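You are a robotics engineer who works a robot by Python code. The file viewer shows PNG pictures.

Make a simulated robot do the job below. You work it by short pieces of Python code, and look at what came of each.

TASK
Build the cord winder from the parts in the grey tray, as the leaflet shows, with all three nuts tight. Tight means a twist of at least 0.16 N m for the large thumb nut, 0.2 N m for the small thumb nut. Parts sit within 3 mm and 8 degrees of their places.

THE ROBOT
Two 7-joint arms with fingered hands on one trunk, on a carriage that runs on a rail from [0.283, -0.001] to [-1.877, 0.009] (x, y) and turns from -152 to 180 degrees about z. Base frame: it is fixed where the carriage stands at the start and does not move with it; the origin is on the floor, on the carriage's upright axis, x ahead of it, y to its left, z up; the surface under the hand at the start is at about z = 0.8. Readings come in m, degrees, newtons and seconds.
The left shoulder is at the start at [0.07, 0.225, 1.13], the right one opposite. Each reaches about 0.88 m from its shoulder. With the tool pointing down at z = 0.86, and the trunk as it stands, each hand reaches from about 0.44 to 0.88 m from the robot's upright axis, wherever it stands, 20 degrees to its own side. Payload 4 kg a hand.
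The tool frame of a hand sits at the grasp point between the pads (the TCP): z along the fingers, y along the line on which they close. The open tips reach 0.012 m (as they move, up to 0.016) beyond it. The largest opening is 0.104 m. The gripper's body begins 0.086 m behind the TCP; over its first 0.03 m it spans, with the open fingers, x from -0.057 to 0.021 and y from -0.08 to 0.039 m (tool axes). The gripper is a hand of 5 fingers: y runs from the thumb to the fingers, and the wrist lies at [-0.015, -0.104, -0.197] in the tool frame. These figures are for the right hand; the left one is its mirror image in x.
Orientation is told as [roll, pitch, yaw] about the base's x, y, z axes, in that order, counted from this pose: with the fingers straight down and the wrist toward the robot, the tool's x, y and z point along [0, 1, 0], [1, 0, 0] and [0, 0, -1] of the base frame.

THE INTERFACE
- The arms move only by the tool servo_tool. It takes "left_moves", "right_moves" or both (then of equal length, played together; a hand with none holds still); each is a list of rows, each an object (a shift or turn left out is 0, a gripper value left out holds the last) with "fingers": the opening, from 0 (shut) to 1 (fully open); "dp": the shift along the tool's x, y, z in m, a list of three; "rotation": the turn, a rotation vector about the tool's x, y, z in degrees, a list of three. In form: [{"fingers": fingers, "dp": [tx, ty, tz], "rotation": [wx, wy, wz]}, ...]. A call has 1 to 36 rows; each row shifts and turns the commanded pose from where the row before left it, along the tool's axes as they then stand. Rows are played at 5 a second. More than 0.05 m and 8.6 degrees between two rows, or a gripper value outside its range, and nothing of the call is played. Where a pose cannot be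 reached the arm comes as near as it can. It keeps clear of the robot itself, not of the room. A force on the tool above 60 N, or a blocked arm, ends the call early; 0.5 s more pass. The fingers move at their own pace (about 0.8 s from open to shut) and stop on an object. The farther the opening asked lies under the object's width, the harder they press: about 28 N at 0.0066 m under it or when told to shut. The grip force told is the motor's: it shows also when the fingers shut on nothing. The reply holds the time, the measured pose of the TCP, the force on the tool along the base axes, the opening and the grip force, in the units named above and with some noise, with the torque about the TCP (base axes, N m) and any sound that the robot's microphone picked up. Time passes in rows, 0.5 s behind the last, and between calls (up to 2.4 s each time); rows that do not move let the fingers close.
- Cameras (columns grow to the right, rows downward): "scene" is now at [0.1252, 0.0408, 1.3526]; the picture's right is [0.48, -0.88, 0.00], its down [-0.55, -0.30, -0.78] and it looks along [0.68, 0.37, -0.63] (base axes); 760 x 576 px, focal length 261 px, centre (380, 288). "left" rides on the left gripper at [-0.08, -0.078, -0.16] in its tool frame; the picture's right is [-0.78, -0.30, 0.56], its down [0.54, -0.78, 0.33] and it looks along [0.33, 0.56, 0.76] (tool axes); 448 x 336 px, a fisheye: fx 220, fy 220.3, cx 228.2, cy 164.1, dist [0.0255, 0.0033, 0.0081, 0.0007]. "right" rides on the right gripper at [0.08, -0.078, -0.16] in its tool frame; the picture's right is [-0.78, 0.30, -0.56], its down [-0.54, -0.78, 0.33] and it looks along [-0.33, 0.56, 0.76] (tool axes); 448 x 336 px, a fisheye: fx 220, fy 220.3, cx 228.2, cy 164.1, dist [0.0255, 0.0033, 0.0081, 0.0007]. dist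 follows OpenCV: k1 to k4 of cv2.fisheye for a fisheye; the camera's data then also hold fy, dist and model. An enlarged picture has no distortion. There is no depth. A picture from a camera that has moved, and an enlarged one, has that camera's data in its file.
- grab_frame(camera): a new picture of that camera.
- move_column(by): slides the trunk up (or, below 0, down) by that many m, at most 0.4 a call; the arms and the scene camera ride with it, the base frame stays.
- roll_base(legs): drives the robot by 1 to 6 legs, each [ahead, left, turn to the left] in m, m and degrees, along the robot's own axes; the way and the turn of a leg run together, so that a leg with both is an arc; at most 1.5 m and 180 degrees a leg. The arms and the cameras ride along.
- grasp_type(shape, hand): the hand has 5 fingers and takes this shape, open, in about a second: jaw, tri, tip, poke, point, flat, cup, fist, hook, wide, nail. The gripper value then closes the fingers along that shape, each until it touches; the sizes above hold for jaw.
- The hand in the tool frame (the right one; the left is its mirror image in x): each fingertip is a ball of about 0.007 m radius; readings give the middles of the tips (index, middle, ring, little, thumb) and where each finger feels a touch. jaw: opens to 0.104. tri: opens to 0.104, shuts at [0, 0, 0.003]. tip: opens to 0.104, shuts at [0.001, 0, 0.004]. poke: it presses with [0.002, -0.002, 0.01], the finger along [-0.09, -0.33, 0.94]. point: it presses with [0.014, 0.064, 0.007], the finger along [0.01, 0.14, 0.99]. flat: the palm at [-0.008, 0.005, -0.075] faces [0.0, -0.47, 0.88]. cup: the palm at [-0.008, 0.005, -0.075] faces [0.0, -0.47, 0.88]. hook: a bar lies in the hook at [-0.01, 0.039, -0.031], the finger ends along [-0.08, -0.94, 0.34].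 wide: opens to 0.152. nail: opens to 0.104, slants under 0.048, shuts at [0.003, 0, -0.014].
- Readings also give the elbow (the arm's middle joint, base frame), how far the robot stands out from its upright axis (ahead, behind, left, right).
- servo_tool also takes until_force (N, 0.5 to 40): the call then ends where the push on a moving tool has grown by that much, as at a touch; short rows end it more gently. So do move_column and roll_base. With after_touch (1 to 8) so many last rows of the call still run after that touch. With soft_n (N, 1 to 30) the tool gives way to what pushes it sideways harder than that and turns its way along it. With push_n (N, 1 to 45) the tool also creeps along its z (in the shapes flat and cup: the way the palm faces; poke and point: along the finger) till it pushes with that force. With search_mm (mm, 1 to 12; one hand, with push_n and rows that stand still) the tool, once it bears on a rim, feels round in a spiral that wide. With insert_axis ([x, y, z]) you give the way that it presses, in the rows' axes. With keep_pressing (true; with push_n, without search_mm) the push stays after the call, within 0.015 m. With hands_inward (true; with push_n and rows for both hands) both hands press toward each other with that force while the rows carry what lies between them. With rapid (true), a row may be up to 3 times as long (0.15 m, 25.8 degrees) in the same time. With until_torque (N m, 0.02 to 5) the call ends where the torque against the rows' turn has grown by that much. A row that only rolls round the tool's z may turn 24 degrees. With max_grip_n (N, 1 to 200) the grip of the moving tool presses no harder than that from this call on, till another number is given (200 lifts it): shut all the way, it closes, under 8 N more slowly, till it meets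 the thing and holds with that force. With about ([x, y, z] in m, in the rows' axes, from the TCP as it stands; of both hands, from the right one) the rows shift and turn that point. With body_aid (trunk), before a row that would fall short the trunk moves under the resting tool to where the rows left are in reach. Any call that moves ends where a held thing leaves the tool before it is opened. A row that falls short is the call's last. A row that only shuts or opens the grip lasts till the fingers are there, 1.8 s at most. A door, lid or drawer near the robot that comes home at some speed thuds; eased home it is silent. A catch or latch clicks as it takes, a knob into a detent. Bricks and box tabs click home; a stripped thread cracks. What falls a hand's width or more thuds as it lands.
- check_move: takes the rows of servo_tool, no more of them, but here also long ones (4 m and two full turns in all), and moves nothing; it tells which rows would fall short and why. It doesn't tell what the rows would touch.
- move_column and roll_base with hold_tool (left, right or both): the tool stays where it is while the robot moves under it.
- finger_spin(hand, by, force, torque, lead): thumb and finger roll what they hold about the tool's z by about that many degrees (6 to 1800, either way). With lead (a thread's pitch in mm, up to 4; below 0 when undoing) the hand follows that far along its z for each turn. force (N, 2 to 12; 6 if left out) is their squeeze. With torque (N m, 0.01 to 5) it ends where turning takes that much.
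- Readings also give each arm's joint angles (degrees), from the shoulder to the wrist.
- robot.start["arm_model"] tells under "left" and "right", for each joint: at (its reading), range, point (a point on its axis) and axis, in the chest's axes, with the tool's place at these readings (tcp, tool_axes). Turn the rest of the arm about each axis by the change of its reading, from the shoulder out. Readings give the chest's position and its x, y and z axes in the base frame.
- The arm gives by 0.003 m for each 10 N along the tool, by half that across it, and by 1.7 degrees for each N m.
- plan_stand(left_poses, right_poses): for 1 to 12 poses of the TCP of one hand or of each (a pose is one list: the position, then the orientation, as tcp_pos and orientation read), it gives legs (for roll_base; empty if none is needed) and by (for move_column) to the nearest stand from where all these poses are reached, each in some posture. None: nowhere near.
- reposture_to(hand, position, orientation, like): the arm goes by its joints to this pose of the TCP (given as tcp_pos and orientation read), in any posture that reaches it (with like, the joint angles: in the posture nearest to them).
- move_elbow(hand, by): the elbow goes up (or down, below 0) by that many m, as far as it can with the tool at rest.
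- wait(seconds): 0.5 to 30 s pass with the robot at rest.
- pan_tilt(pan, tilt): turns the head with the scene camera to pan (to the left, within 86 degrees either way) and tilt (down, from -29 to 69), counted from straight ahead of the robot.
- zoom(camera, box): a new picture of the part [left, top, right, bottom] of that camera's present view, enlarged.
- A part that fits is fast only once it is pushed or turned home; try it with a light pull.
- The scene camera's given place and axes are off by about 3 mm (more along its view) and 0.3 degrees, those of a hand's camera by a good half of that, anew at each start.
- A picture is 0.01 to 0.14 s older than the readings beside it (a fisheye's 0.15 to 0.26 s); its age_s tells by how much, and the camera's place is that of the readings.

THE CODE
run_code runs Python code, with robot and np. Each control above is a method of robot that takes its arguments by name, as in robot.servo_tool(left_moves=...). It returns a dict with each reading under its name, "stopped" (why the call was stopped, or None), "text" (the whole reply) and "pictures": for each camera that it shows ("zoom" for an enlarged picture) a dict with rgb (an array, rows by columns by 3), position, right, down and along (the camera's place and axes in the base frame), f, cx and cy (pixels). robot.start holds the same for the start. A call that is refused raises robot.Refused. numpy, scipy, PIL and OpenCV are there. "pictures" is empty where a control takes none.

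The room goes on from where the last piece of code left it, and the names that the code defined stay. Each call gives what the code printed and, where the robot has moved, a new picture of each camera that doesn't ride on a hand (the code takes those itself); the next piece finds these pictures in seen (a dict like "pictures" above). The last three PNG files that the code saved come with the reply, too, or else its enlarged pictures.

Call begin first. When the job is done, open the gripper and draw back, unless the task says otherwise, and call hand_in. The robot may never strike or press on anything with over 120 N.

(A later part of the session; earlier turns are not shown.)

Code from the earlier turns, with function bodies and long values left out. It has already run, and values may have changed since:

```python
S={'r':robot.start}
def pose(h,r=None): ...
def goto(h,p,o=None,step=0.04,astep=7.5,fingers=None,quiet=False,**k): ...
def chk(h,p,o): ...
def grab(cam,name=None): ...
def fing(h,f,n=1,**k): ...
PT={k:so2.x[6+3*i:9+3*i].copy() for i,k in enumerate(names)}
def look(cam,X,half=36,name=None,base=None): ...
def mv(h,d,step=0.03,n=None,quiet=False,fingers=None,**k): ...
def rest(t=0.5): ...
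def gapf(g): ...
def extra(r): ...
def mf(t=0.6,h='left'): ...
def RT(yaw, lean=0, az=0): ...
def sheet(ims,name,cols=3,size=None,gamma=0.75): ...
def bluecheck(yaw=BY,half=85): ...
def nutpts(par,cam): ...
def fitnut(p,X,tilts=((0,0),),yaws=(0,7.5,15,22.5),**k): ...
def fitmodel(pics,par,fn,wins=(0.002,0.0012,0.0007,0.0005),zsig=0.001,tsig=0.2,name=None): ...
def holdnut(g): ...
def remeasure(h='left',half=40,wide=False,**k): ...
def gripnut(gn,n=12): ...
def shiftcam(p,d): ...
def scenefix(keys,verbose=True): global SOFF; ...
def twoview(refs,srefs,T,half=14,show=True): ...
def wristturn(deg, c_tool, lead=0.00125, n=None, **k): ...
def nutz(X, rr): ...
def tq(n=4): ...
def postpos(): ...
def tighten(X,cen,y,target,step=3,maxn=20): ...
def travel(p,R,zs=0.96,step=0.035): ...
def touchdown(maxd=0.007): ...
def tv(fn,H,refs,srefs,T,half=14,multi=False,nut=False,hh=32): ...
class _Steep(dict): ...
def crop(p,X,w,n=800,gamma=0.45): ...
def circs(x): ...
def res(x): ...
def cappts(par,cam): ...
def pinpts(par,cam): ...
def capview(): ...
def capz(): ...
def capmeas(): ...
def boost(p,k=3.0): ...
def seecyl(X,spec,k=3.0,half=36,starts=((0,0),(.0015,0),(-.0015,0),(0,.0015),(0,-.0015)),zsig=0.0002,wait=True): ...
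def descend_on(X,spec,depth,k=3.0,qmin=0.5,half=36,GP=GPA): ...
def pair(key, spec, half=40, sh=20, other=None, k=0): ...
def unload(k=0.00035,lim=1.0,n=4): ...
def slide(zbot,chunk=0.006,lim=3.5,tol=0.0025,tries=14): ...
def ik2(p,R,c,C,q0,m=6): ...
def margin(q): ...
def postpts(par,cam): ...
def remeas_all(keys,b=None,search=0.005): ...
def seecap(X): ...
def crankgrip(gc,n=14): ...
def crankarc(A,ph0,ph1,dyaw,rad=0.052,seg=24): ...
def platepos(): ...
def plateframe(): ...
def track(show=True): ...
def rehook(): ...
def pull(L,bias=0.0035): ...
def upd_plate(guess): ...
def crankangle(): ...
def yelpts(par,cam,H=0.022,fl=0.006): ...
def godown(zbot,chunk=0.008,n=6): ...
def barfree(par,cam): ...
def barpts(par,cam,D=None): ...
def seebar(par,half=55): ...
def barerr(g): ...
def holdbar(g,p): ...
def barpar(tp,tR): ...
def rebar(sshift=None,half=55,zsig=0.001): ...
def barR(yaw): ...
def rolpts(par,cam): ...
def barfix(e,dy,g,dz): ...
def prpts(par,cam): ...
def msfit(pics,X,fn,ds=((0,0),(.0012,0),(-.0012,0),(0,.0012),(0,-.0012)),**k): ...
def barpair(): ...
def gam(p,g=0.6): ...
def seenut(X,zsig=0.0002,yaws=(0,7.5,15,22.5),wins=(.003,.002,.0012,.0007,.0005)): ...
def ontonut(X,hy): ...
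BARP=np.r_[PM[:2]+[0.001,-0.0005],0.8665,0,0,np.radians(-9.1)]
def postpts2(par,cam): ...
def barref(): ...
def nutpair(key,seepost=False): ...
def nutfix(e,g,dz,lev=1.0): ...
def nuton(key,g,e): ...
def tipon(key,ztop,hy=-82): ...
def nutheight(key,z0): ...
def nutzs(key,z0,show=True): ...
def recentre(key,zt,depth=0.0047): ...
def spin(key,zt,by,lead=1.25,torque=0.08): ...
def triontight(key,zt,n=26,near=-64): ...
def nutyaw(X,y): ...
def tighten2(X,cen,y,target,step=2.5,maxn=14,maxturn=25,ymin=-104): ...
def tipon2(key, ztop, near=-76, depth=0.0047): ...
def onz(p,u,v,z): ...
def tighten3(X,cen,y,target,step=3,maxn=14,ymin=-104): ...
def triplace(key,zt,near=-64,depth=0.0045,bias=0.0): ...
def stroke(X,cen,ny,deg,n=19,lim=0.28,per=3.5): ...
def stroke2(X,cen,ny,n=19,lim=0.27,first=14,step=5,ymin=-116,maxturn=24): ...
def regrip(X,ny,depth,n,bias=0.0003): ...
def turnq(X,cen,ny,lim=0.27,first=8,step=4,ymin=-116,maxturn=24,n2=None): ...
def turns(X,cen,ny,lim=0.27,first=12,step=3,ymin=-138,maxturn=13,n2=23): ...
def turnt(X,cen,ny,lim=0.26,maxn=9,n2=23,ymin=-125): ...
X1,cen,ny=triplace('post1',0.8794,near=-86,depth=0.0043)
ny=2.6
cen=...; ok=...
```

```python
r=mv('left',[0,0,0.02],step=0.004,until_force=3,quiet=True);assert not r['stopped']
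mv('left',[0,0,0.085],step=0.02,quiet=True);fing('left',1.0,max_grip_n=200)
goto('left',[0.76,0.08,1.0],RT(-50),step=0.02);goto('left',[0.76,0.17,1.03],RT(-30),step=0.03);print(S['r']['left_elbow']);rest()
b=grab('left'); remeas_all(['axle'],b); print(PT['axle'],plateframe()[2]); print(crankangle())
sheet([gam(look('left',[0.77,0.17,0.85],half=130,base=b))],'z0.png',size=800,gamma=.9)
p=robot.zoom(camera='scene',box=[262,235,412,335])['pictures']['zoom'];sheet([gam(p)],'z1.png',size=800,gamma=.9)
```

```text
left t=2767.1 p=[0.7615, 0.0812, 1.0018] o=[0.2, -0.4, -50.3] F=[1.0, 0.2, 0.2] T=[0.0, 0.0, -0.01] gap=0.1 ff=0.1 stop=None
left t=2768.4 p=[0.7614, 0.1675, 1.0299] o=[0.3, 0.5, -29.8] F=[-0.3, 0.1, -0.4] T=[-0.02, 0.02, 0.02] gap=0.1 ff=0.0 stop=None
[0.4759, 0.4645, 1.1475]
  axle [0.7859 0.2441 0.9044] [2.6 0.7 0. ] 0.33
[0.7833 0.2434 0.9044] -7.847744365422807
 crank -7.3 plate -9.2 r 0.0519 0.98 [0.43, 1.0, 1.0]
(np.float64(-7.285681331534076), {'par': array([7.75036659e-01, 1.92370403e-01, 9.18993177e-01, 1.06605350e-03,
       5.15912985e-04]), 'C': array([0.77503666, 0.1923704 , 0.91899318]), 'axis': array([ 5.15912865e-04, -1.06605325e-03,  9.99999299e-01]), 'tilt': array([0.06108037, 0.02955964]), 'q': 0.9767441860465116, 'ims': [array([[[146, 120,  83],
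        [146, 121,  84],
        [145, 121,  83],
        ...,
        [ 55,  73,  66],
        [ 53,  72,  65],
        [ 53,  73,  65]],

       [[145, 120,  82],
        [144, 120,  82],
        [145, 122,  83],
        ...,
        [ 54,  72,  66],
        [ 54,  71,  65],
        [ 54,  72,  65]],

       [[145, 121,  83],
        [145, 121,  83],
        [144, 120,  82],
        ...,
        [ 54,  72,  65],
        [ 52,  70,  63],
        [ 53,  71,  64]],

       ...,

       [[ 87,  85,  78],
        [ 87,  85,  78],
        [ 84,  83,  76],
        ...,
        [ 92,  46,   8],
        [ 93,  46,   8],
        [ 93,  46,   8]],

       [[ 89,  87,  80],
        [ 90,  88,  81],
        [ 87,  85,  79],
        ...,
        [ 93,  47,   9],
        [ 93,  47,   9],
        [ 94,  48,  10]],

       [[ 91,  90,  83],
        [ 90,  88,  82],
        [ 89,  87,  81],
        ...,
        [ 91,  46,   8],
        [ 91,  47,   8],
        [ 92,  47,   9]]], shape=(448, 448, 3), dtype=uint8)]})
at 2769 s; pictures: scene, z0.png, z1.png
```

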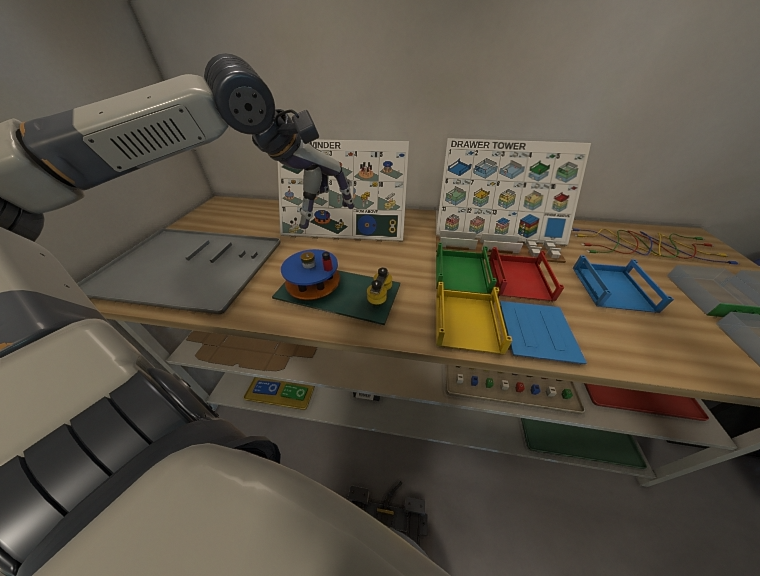

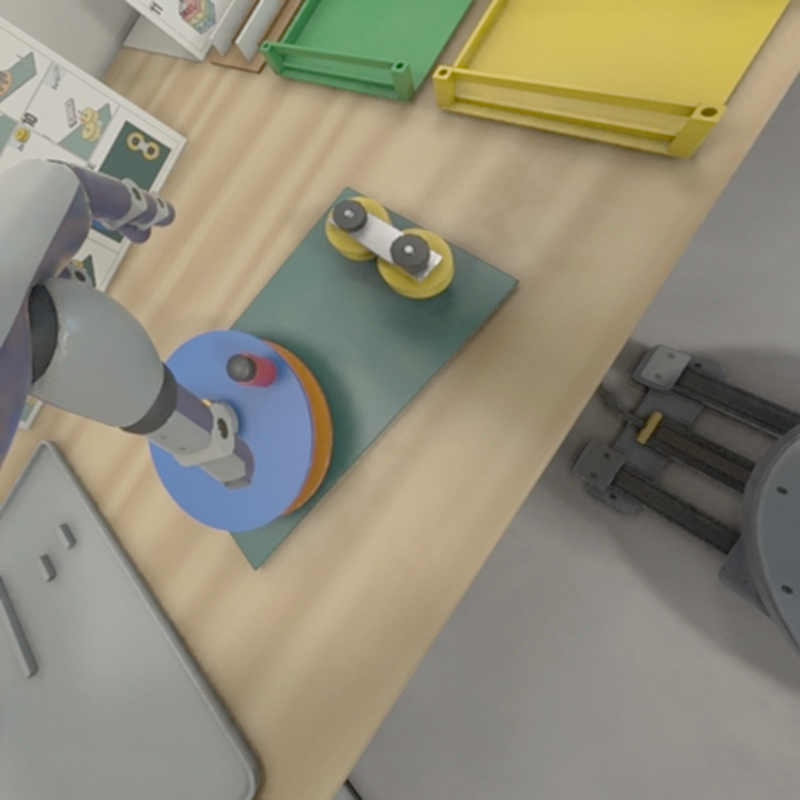

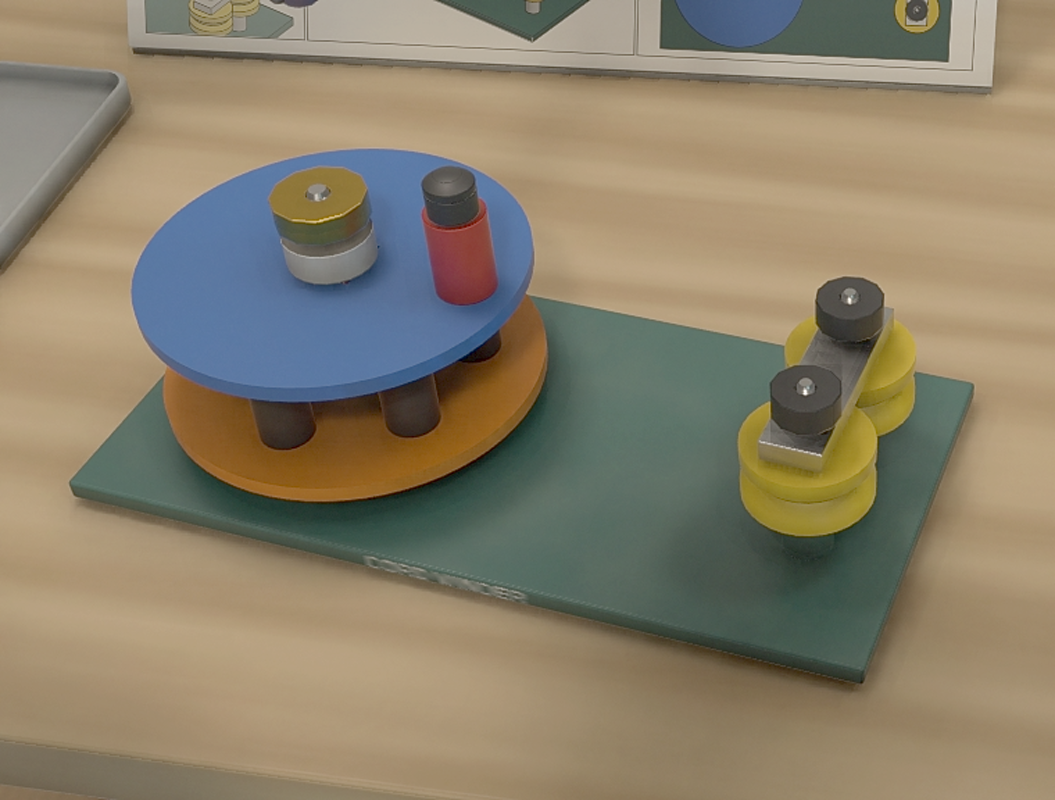

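```python
print(chk('left',[0.66,0.30,1.12],[0,0,-10])['text'][:200])
for p_,y in [([0.72,0.20,1.08],-22),([0.68,0.27,1.12],-12)]:
    r=goto('left',p_,RT(y),step=0.025);print(r['left_elbow'],r['left_joint angles'])
rest()
p=robot.zoom(camera='scene',box=[272,134,416,246])['pictures']['zoom'];sheet([gam(p)],'z0.png',size=950,gamma=.9)
p=robot.zoom(camera='scene',box=[70,215,300,325])['pictures']['zoom'];sheet([gam(p)],'z1.png',size=520,gamma=.9)
```

```text
every row is in reach
left fingertips at the last pose, as now bent (base frame): [[0.715, 0.284, 1.117], [0.719, 0.3, 1.115], [0.657, 0.328, 1.174], [0.658, 0.339, 1.181], [0.601, 0.312, 1.118]]
left t=2770.5 p=[0.7178, 0.202, 1.0784] o=[-0.1, -0.3, -22.2] F=[-0.3, 0.1, 0.7] T=[-0.04, 0.04, -0.02] gap=0.1 ff=0.1 stop=None
[0.46, 0.4821, 1.1149] [15.3, 98.8, 21.6, 115.8, 96.1, -86.4, 30.6]
left t=2771.8 p=[0.6796, 0.2701, 1.122] o=[-0.2, 0.0, -12.1] F=[-0.2, 0.8, 0.2] T=[-0.01, -0.02, -0.01] gap=0.1 ff=0.0 stop=None
[0.4717, 0.4811, 1.0732] [29.2, 90.4, 25.9, 114.1, 91.5, -109.9, 33.1]
at 2772 s; pictures: scene, z0.png, z1.png
```

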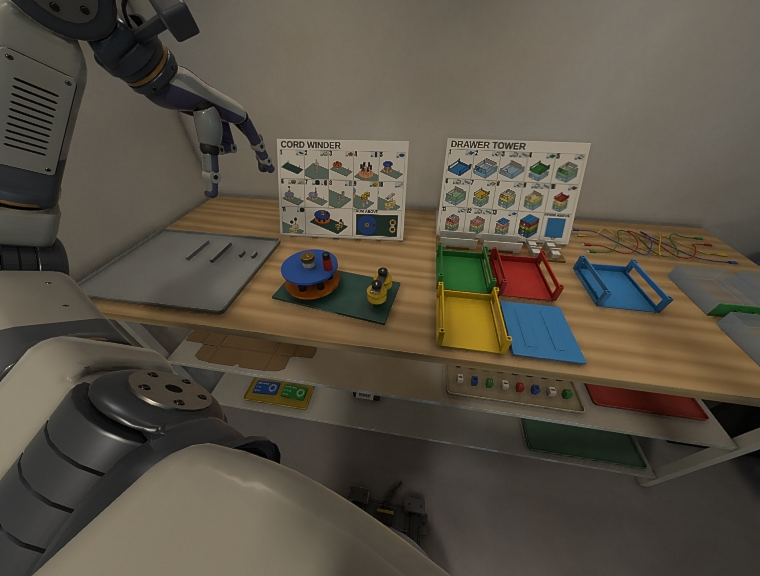

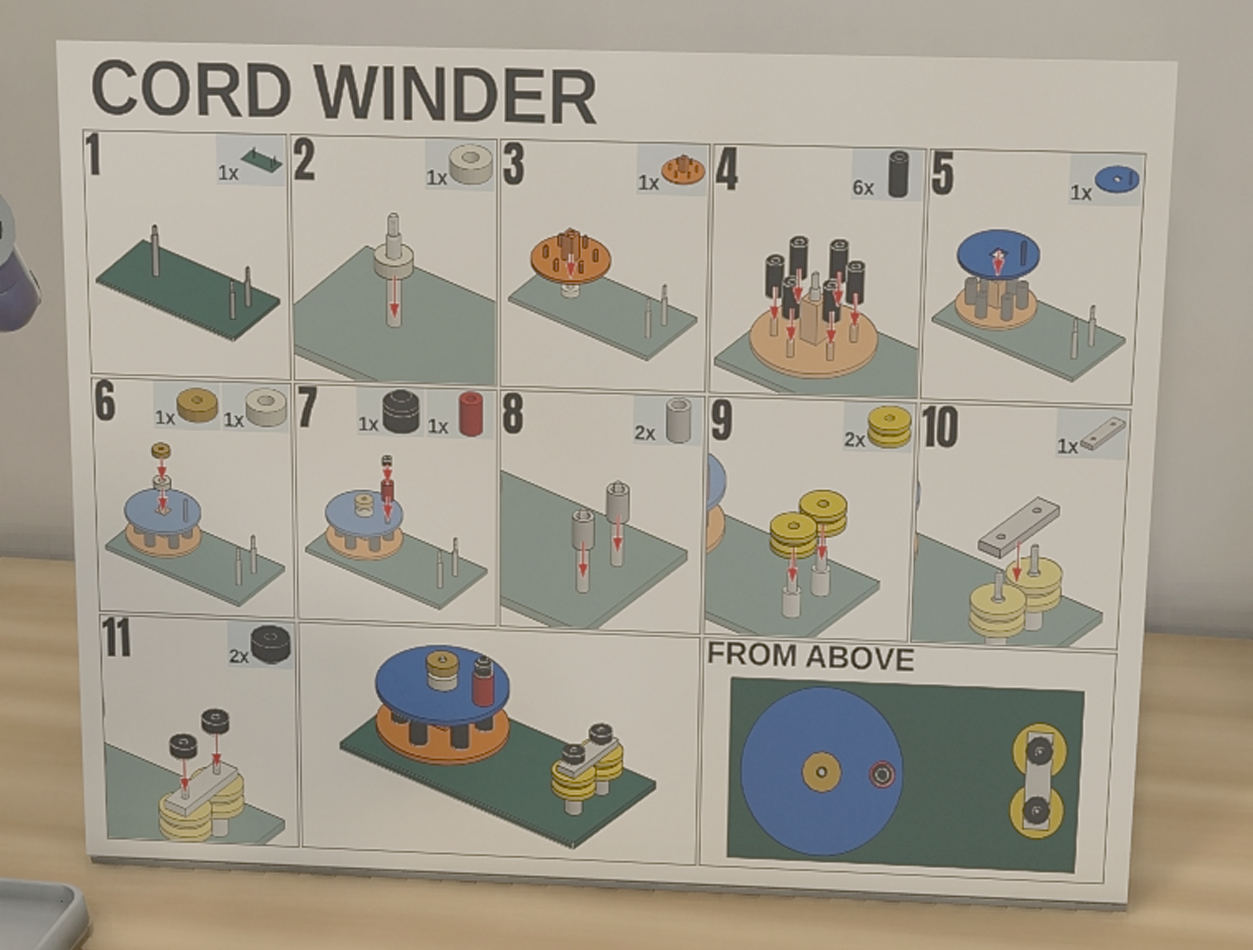

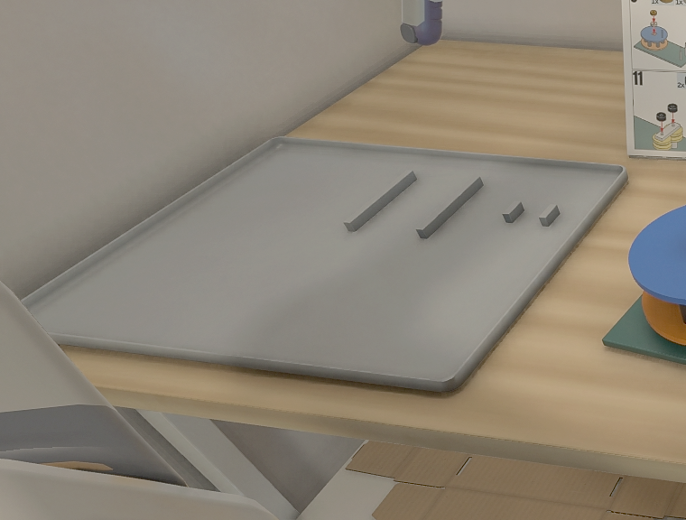

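Request:
hand_in()

```text
Handed in.
```

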